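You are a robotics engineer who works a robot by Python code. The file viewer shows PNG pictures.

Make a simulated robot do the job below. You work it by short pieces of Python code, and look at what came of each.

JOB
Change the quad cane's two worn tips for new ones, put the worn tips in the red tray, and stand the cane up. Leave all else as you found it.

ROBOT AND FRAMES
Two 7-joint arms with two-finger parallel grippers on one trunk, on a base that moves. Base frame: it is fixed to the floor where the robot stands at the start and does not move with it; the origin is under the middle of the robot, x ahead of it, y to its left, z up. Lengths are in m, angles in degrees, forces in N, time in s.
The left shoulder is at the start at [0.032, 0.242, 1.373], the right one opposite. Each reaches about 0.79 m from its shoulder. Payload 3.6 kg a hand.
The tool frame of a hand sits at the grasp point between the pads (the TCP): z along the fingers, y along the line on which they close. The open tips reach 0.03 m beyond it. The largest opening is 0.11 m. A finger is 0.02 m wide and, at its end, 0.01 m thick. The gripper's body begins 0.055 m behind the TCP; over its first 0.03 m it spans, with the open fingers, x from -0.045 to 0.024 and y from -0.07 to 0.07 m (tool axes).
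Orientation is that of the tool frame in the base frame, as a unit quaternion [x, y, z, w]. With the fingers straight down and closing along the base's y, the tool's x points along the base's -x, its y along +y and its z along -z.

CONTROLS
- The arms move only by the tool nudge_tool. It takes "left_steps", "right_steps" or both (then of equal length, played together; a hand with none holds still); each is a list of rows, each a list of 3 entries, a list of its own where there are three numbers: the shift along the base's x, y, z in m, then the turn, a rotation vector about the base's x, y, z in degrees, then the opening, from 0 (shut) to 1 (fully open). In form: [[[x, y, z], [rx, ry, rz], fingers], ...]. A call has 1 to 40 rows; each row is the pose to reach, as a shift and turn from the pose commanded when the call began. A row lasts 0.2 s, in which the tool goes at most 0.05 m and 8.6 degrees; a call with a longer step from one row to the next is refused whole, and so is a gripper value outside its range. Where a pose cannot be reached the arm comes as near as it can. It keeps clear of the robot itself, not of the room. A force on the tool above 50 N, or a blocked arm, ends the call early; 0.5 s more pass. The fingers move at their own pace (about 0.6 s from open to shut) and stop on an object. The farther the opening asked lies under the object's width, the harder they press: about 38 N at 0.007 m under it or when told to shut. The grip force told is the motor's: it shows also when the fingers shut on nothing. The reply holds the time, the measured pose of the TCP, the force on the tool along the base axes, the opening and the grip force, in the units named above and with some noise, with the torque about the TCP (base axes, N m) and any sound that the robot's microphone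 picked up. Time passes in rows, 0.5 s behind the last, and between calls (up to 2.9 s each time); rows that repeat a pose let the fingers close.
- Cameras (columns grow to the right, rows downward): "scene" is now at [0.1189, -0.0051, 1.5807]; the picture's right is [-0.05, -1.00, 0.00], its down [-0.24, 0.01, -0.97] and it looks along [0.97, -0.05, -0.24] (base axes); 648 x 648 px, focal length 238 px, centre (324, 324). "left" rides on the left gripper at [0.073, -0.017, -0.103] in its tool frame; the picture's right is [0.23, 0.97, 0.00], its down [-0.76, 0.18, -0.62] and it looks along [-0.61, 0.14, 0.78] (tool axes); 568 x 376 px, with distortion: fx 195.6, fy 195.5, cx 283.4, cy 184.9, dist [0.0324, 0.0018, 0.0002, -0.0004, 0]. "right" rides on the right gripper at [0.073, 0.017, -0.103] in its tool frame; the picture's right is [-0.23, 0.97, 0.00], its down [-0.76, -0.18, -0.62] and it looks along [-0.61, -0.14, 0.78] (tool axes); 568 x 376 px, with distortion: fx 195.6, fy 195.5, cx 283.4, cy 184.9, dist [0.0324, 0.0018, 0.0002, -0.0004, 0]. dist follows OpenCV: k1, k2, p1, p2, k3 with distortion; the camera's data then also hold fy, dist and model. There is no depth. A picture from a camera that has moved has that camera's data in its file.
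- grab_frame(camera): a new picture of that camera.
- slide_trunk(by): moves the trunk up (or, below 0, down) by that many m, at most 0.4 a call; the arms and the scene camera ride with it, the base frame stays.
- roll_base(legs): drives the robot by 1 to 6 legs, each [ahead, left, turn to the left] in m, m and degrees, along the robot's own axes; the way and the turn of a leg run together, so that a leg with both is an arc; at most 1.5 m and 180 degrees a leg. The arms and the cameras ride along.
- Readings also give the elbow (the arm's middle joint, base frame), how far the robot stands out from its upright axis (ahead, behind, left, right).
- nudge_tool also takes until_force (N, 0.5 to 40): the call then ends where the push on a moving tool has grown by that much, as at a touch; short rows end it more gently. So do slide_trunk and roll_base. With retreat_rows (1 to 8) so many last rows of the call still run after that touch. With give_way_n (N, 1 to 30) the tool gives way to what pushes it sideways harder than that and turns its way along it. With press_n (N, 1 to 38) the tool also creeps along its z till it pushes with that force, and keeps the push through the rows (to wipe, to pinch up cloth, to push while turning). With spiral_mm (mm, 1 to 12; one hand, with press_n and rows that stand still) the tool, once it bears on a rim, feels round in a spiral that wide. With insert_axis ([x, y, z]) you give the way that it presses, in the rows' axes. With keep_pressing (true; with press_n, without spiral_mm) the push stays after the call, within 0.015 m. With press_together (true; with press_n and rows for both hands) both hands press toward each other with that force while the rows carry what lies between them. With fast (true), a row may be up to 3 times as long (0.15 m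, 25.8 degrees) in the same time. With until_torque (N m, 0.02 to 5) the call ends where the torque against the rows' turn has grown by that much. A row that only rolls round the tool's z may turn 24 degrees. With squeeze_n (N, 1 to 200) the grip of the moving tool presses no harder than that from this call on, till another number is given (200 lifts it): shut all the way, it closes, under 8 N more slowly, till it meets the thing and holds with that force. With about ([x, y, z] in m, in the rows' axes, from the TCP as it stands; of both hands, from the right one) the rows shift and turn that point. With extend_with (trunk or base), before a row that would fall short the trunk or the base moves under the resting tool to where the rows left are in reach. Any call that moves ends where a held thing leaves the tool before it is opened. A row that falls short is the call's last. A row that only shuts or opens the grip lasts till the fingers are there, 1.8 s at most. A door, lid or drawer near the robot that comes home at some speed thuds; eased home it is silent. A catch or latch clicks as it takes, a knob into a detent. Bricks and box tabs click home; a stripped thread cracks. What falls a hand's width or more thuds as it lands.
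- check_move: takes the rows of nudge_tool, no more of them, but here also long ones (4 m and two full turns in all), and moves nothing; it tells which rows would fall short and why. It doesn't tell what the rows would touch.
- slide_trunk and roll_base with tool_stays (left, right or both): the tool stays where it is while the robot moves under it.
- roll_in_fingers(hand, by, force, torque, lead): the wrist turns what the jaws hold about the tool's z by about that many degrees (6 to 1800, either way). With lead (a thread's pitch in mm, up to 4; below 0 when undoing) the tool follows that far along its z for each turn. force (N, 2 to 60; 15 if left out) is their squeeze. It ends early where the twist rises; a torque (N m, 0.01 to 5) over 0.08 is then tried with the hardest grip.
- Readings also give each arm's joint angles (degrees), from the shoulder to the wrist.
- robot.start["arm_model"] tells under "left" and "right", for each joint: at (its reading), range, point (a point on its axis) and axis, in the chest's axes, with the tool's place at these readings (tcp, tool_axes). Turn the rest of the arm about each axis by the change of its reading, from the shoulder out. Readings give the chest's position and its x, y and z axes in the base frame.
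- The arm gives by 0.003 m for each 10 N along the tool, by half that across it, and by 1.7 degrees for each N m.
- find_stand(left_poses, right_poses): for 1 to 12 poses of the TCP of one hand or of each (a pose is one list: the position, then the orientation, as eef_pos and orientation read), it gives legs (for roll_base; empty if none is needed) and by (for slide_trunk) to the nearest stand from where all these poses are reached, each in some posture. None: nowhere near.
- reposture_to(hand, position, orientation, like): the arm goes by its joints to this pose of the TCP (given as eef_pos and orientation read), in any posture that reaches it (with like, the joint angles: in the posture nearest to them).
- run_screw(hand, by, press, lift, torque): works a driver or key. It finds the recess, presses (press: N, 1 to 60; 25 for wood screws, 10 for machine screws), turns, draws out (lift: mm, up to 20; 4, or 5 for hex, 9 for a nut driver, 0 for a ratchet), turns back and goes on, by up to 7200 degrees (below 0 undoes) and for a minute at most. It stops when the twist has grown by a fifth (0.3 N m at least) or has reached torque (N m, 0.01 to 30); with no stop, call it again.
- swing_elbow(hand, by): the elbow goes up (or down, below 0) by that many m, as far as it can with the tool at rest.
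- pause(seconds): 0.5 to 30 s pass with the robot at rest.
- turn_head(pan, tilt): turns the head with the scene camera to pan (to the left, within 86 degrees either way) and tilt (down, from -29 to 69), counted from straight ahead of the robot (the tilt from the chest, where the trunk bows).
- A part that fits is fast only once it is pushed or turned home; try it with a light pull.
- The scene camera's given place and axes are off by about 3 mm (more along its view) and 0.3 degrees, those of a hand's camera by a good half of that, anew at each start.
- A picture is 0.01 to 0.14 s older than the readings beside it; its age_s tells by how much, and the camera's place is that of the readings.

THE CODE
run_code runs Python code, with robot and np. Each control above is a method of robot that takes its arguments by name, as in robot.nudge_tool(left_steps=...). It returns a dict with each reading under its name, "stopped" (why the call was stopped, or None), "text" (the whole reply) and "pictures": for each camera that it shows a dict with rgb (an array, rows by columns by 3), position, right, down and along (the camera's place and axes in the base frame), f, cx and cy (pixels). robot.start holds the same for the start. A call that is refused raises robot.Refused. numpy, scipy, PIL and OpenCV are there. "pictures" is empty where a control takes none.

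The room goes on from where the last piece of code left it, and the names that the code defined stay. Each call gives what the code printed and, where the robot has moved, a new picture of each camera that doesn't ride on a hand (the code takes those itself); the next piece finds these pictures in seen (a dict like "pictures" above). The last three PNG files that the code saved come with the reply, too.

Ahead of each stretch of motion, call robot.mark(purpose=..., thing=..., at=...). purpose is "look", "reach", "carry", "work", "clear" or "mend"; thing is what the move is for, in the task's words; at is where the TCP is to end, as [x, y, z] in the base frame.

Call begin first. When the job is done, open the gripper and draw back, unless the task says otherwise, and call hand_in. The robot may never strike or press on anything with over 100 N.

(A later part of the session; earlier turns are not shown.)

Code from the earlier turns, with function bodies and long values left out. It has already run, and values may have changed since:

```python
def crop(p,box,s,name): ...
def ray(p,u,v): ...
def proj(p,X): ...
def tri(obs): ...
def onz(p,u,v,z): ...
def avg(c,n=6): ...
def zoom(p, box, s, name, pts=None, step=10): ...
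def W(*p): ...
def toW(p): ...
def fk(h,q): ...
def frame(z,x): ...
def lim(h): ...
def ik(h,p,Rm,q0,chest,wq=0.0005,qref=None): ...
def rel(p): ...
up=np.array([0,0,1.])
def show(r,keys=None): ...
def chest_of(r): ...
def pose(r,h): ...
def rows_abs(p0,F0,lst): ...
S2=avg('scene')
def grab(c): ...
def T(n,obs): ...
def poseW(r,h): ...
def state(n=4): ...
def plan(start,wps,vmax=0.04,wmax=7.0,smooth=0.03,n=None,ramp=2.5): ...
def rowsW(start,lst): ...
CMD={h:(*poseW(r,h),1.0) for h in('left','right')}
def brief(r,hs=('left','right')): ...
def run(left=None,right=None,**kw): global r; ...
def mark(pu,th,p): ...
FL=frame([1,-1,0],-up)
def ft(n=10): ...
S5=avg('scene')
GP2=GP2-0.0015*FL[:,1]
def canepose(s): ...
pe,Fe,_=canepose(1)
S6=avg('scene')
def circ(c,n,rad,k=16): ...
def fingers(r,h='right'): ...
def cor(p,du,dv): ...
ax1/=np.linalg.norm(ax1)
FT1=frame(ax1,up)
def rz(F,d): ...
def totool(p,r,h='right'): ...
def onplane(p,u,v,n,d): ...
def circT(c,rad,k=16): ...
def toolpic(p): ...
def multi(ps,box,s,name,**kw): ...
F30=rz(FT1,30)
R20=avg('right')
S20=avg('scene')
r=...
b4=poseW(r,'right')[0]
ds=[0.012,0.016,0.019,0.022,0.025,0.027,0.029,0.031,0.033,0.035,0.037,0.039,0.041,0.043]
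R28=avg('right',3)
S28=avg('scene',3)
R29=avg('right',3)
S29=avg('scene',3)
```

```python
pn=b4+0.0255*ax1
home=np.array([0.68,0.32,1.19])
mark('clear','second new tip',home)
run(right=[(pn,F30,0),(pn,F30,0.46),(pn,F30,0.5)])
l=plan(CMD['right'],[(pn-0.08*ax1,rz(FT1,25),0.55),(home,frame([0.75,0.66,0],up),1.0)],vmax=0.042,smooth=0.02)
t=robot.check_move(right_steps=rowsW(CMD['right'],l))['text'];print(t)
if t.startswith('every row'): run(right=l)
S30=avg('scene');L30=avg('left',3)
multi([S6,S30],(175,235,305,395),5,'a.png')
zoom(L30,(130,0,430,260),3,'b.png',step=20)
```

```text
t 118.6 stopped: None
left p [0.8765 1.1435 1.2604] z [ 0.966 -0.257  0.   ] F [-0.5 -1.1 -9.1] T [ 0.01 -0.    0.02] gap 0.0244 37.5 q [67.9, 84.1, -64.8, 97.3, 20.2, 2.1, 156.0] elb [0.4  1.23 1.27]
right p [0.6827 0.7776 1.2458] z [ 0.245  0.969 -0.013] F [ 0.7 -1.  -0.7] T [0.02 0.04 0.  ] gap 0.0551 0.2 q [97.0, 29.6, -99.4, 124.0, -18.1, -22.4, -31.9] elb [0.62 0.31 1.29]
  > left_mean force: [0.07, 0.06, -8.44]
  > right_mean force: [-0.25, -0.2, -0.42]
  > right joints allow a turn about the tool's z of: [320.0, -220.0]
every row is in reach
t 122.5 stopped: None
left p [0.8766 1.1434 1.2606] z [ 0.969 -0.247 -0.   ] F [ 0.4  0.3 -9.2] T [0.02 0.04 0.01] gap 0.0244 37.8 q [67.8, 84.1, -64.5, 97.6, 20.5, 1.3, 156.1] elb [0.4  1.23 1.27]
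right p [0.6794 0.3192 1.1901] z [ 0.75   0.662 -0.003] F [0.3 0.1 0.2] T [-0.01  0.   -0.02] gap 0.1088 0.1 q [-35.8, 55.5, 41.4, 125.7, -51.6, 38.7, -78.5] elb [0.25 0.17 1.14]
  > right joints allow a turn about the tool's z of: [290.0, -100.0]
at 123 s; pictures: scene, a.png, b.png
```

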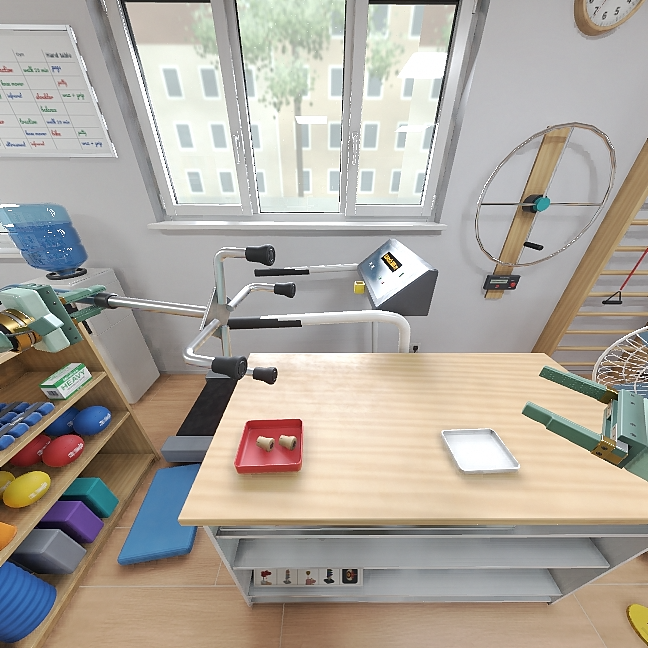

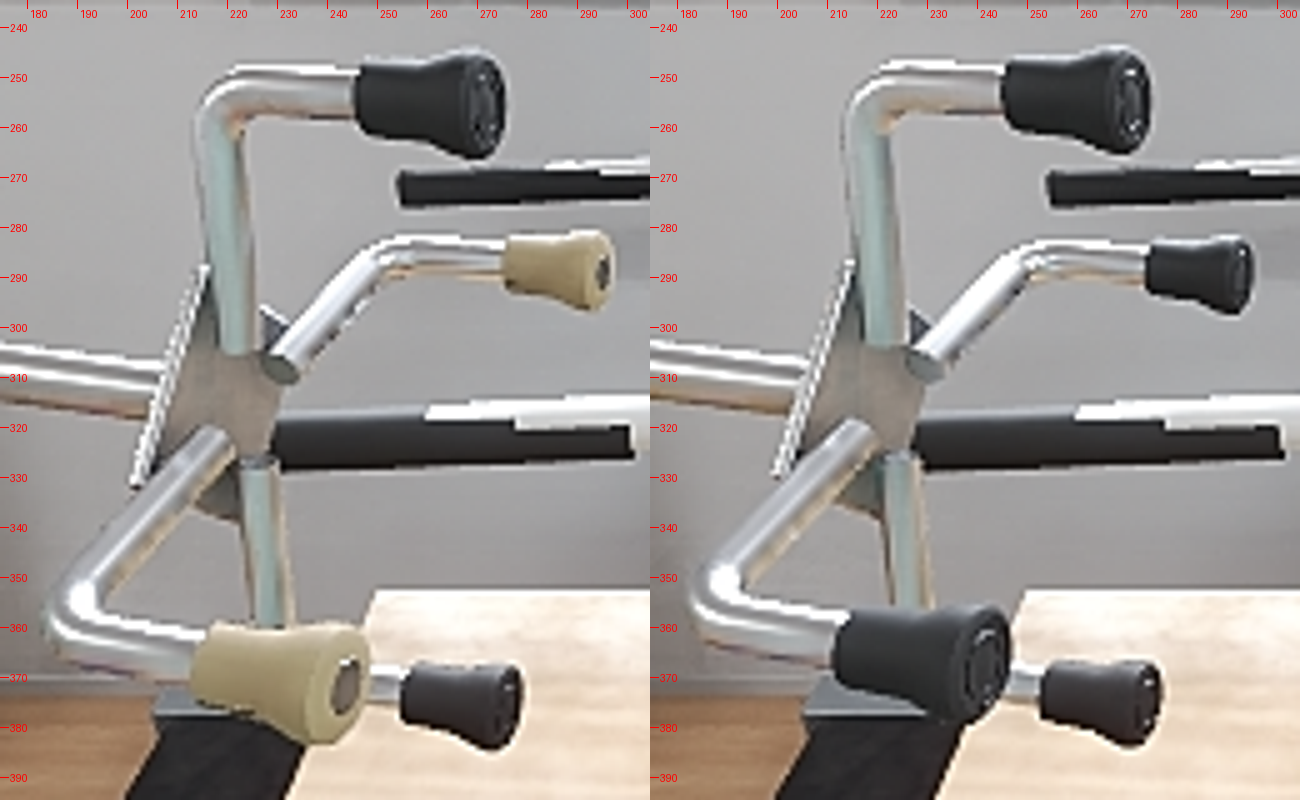

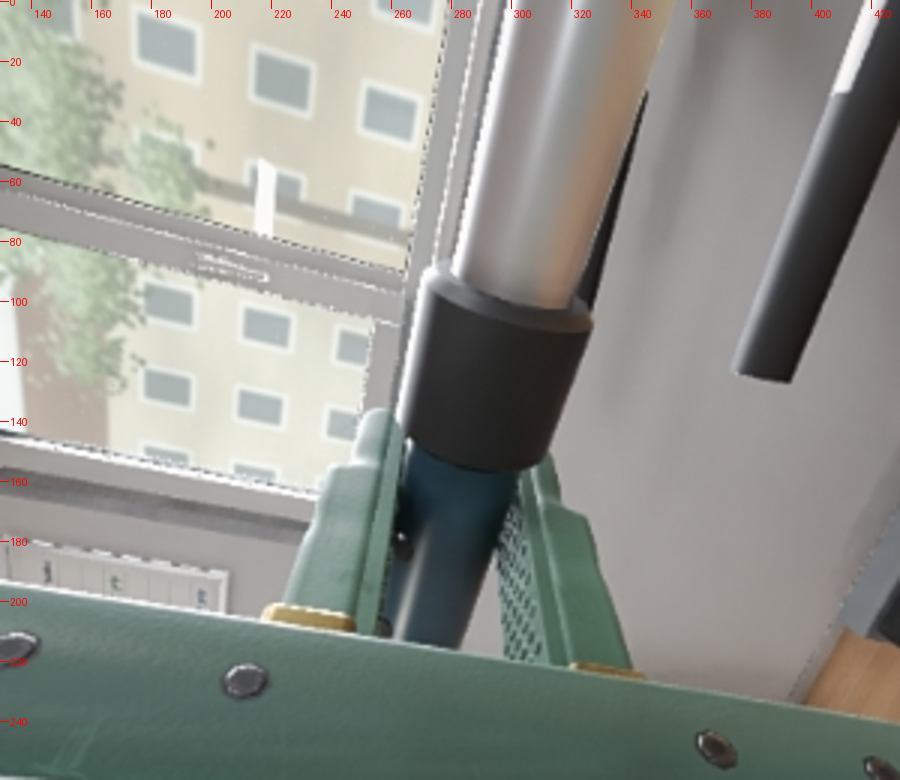

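```python
CMD['left']=(poseW(r,'left')[0]-[0.001,0.0005,0.001],Fe,0)
zh=FL[:,2];FU=frame(zh-0.022*up,-up)
hov=GP2+[0,0,0.02]
l=plan(CMD['left'],[canepose(s) for s in np.linspace(1,0,10)[1:]]+[(hov,FU,0)],vmax=0.035,wmax=5.5,smooth=0.015,ramp=3)
t=robot.check_move(left_steps=rowsW(CMD['left'],l))['text'];print(t)
if t.startswith('every row'):
    mark('carry','quad cane',GP2)
    run(left=l)
S31=avg('scene');R31=avg('right',3)
multi([S5,S31],(310,410,450,520),5,'a.png')
print(r['left_orientation'])
```

```text
every row is in reach
t 128.1 stopped: None
left p [0.7552 0.5495 1.2759] z [ 0.707 -0.708 -0.008] F [ 0.1 -0.7 -9.5] T [-0.14 -0.04 -0.04] gap 0.0244 38.2 q [87.8, 14.8, -84.8, 117.1, 18.9, -67.5, 101.2] elb [0.65 0.97 1.25]
right p [0.6794 0.3187 1.1902] z [ 0.75   0.661 -0.003] F [-0.2 -0.4 -0.4] T [ 0.01 -0.   -0.01] gap 0.1088 0.1 q [-35.8, 55.6, 41.3, 125.8, -51.6, 38.5, -78.2] elb [0.25 0.17 1.15]
  > left joints allow a turn about the tool's z of: [360.0, -140.0]
[0.489, 0.515, -0.486, 0.51]
at 128 s; pictures: scene, a.png
```

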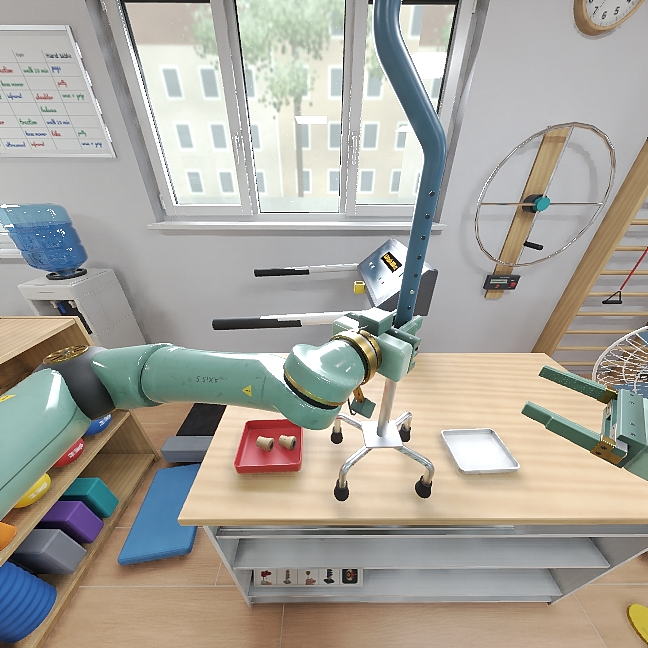

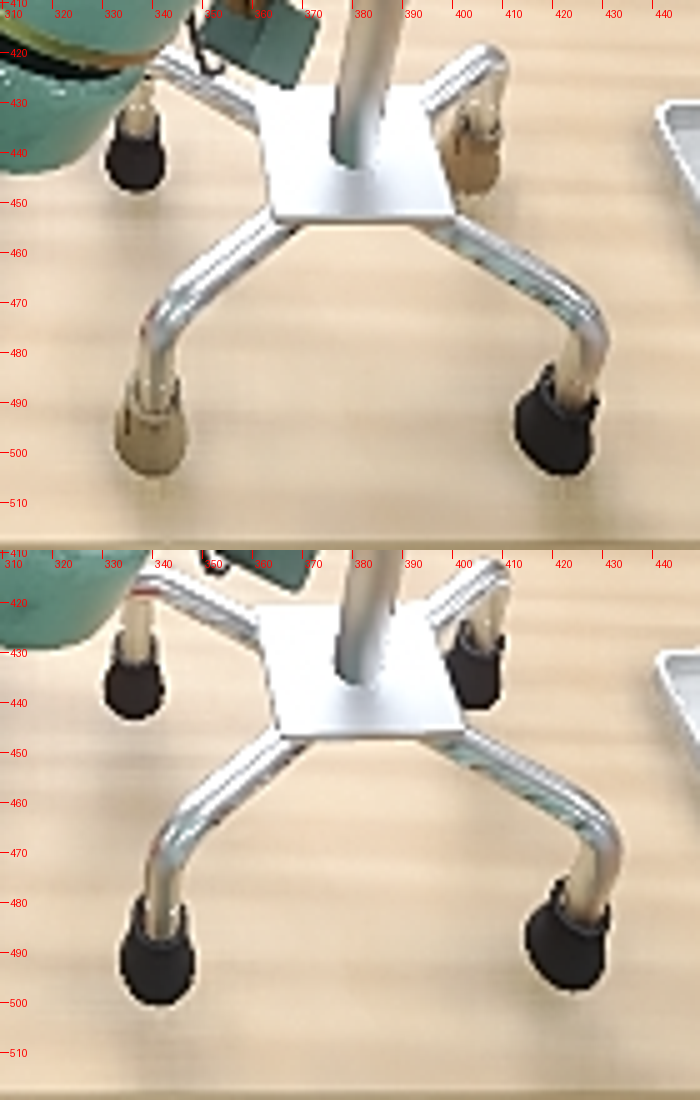

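```python
run(left=[(GP2+[0,0,dz],FU,0) for dz in(0.016,0.011,0.007,0.004,0.002,0.0005,-0.0005,-0.0005)],until_force=16)
```

```text
t 130.1 stopped: None
left p [0.755  0.55   1.2537] z [ 0.708 -0.706 -0.016] F [ 0.2  0.7 -8.9] T [ 0.19  0.27 -0.02] gap 0.0244 37.9 q [84.9, 14.9, -85.8, 117.0, 15.6, -67.0, 101.3] elb [0.65 0.97 1.23]
right p [0.6796 0.3189 1.1902] z [ 0.75   0.662 -0.003] F [-0.4  0.9 -0.8] T [0.01 0.02 0.  ] gap 0.1088 0.1 q [-35.8, 55.6, 41.4, 125.8, -51.6, 38.5, -78.2] elb [0.25 0.17 1.15]
  > left joints allow a turn about the tool's z of: [360.0, -140.0]
at 130 s; pictures: scene
```

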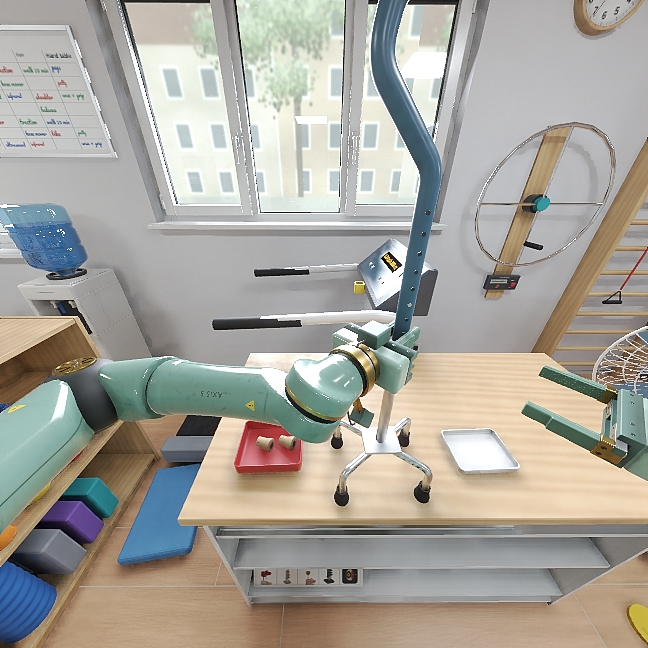

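```python
run(left=[(GP2+[0,0,dz],FU,0) for dz in(-0.0015,-0.0025,-0.0035,-0.0035,-0.0035)],until_force=16)
```

```text
t 131.3 stopped: None
left p [0.7549 0.5488 1.2532] z [ 0.706 -0.708 -0.011] F [ 1.4 -1.1 -3.5] T [-0.   -0.01 -0.01] gap 0.0244 38.0 q [84.6, 14.8, -85.9, 116.9, 15.0, -67.0, 101.3] elb [0.65 0.97 1.23]
right p [0.6793 0.3187 1.1902] z [ 0.752  0.659 -0.003] F [-0.7 -0.4  0.4] T [ 0.01 -0.    0.  ] gap 0.1088 0.0 q [-35.8, 55.6, 41.3, 125.8, -51.6, 38.5, -78.2] elb [0.25 0.17 1.15]
  > left_mean force: [-0.52, -1.66, -4.83]
  > right_mean force: [-0.1, -0.07, -0.12]
  > left joints allow a turn about the tool's z of: [360.0, -140.0]
at 131 s; pictures: scene
```

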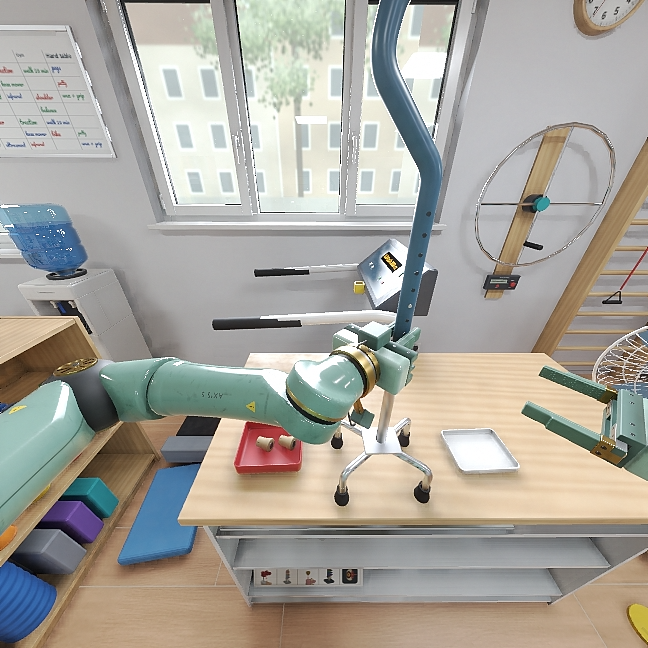

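```python
p0=GP2+[0,0,-0.0045];homeL=np.array([0.68,0.88,1.24])
l=[(p0,FU,0),(p0,FU,0.35),(p0,FU,0.55),(p0,FU,0.7)]
l+=plan(l[-1],[(p0-0.085*zh,FL,0.9),(homeL,frame([1,-0.7,0],-up),1.0)],vmax=0.04,smooth=0.015)
t=robot.check_move(left_steps=rowsW(CMD['left'],l))['text'];print(t)
if t.startswith('every row'):
    mark('clear','quad cane',homeL)
    run(left=l)
S32=avg('scene');R32=avg('right',3)
multi([S5,S32],(225,400,535,525),4,'a.png',step=20)
zoom(R32,(0,0,568,376),2,'b.png',step=40)
```

```text
left hand would fall short: row 10, 11, 12, 13, 14, 15, 16 (row 10: joint 4 at its end (1 is at the shoulder); short by 0.033 m and 1.0 degrees; the last pose is in reach with the trunk moved by 0.1 m; with extend_with the robot looks for a place from which the rows are in reach)
at 131 s; pictures: scene, a.png, b.png
```

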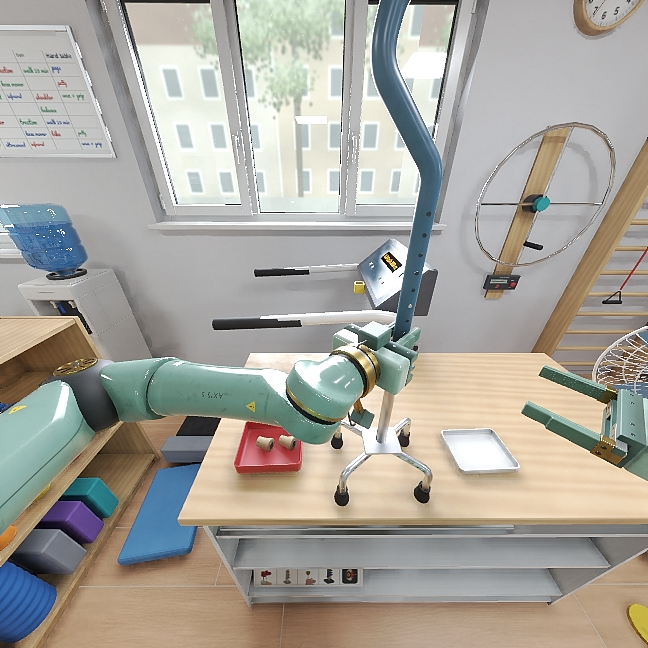

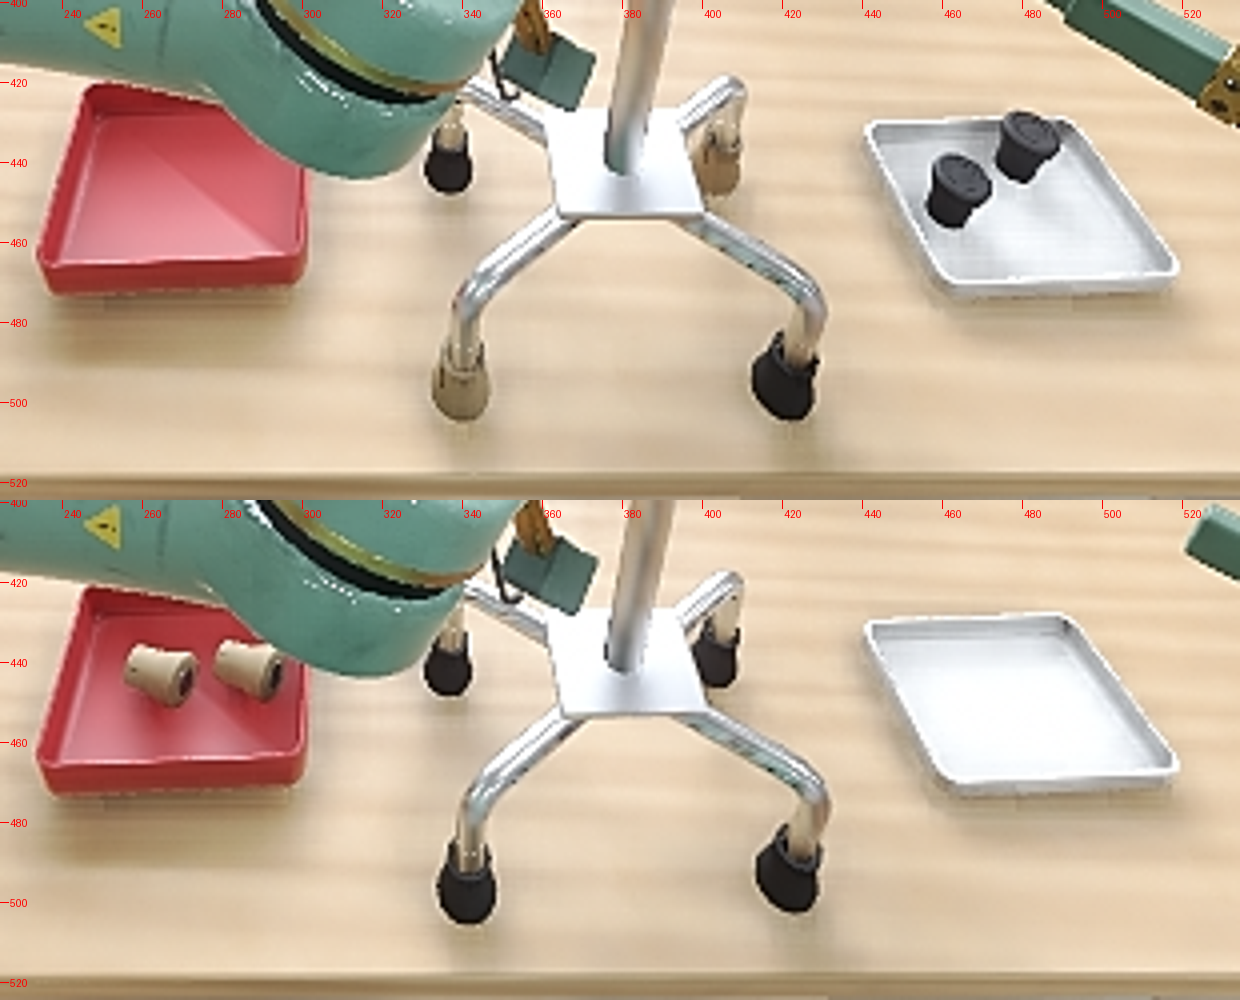

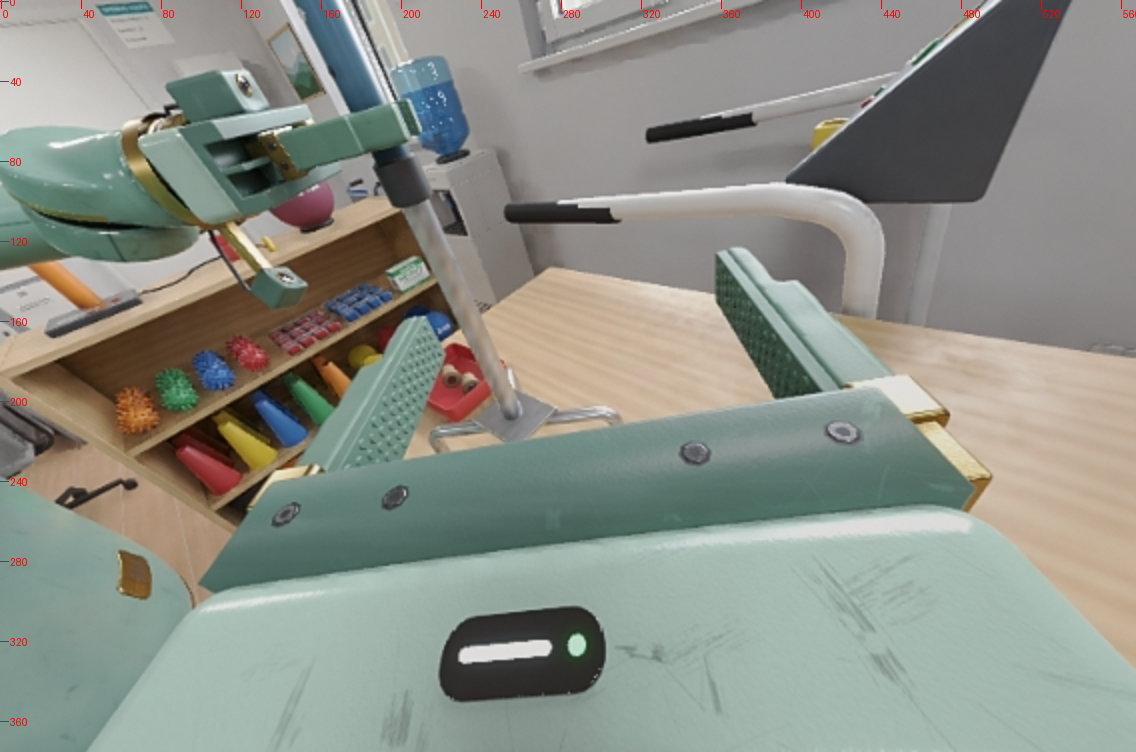

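```python
homeL=np.array([0.76,0.88,1.22])
l=[(p0,FU,0),(p0,FU,0.35),(p0,FU,0.55),(p0,FU,0.7)]
l+=plan(l[-1],[(p0-0.07*zh,FL,0.85),(homeL,frame([1,-0.9,0],-up),1.0)],vmax=0.04,smooth=0.015)
t=robot.check_move(left_steps=rowsW(CMD['left'],l))['text'];print(t)
if t.startswith('every row'):
    mark('clear','quad cane',homeL)
    run(left=l)
S32=avg('scene')
multi([S2,S32],(225,400,535,525),4,'a.png',step=20)
```

```text
every row is in reach
t 135.8 stopped: None
left p [0.7605 0.88   1.2228] z [ 0.741 -0.671  0.006] F [ 0.   0.1 -0.1] T [ 0.01 -0.   -0.03] gap 0.1083 0.1 q [67.0, 79.0, -73.9, 132.9, -28.3, -14.7, 115.2] elb [0.43 1.22 1.25]
right p [0.6789 0.3192 1.1905] z [ 0.75   0.661 -0.003] F [ 0.2  0.6 -0.6] T [0.02 0.01 0.03] gap 0.1088 0.1 q [-35.8, 55.6, 41.1, 125.7, -51.6, 38.5, -78.4] elb [0.25 0.17 1.15]
  > left joints allow a turn about the tool's z of: [330.0, -170.0]
at 136 s; pictures: scene, a.png
```

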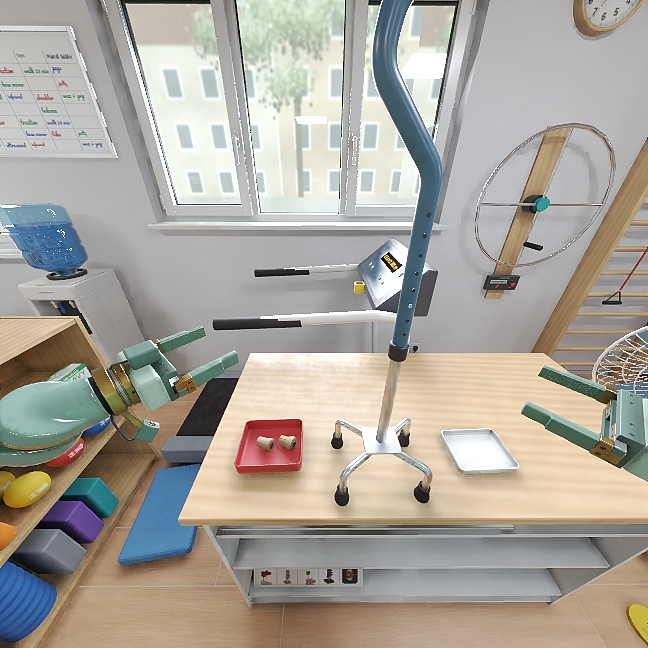

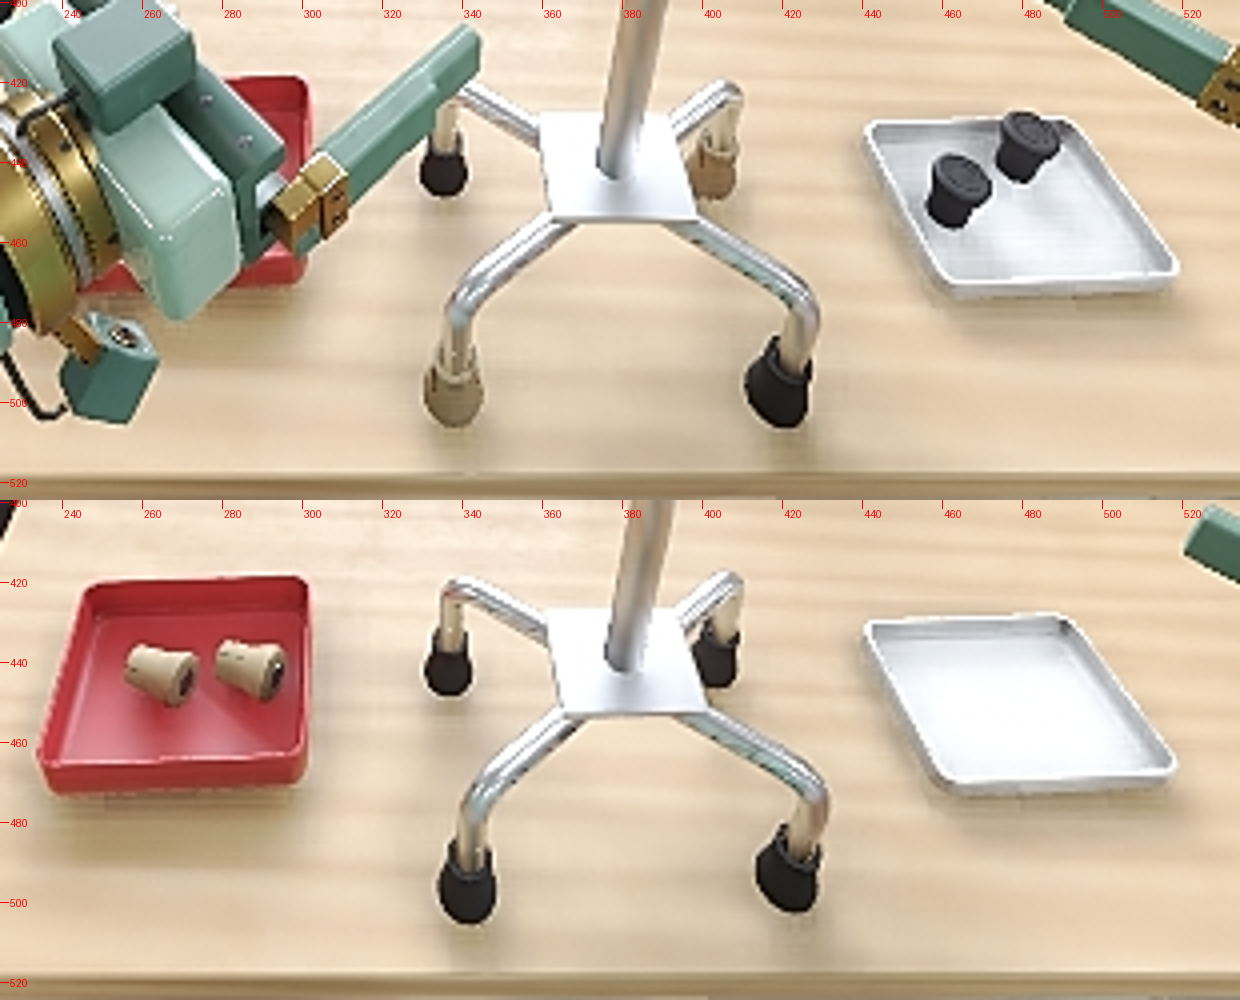

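Request:
hand_in()

```text
Handed in.
```

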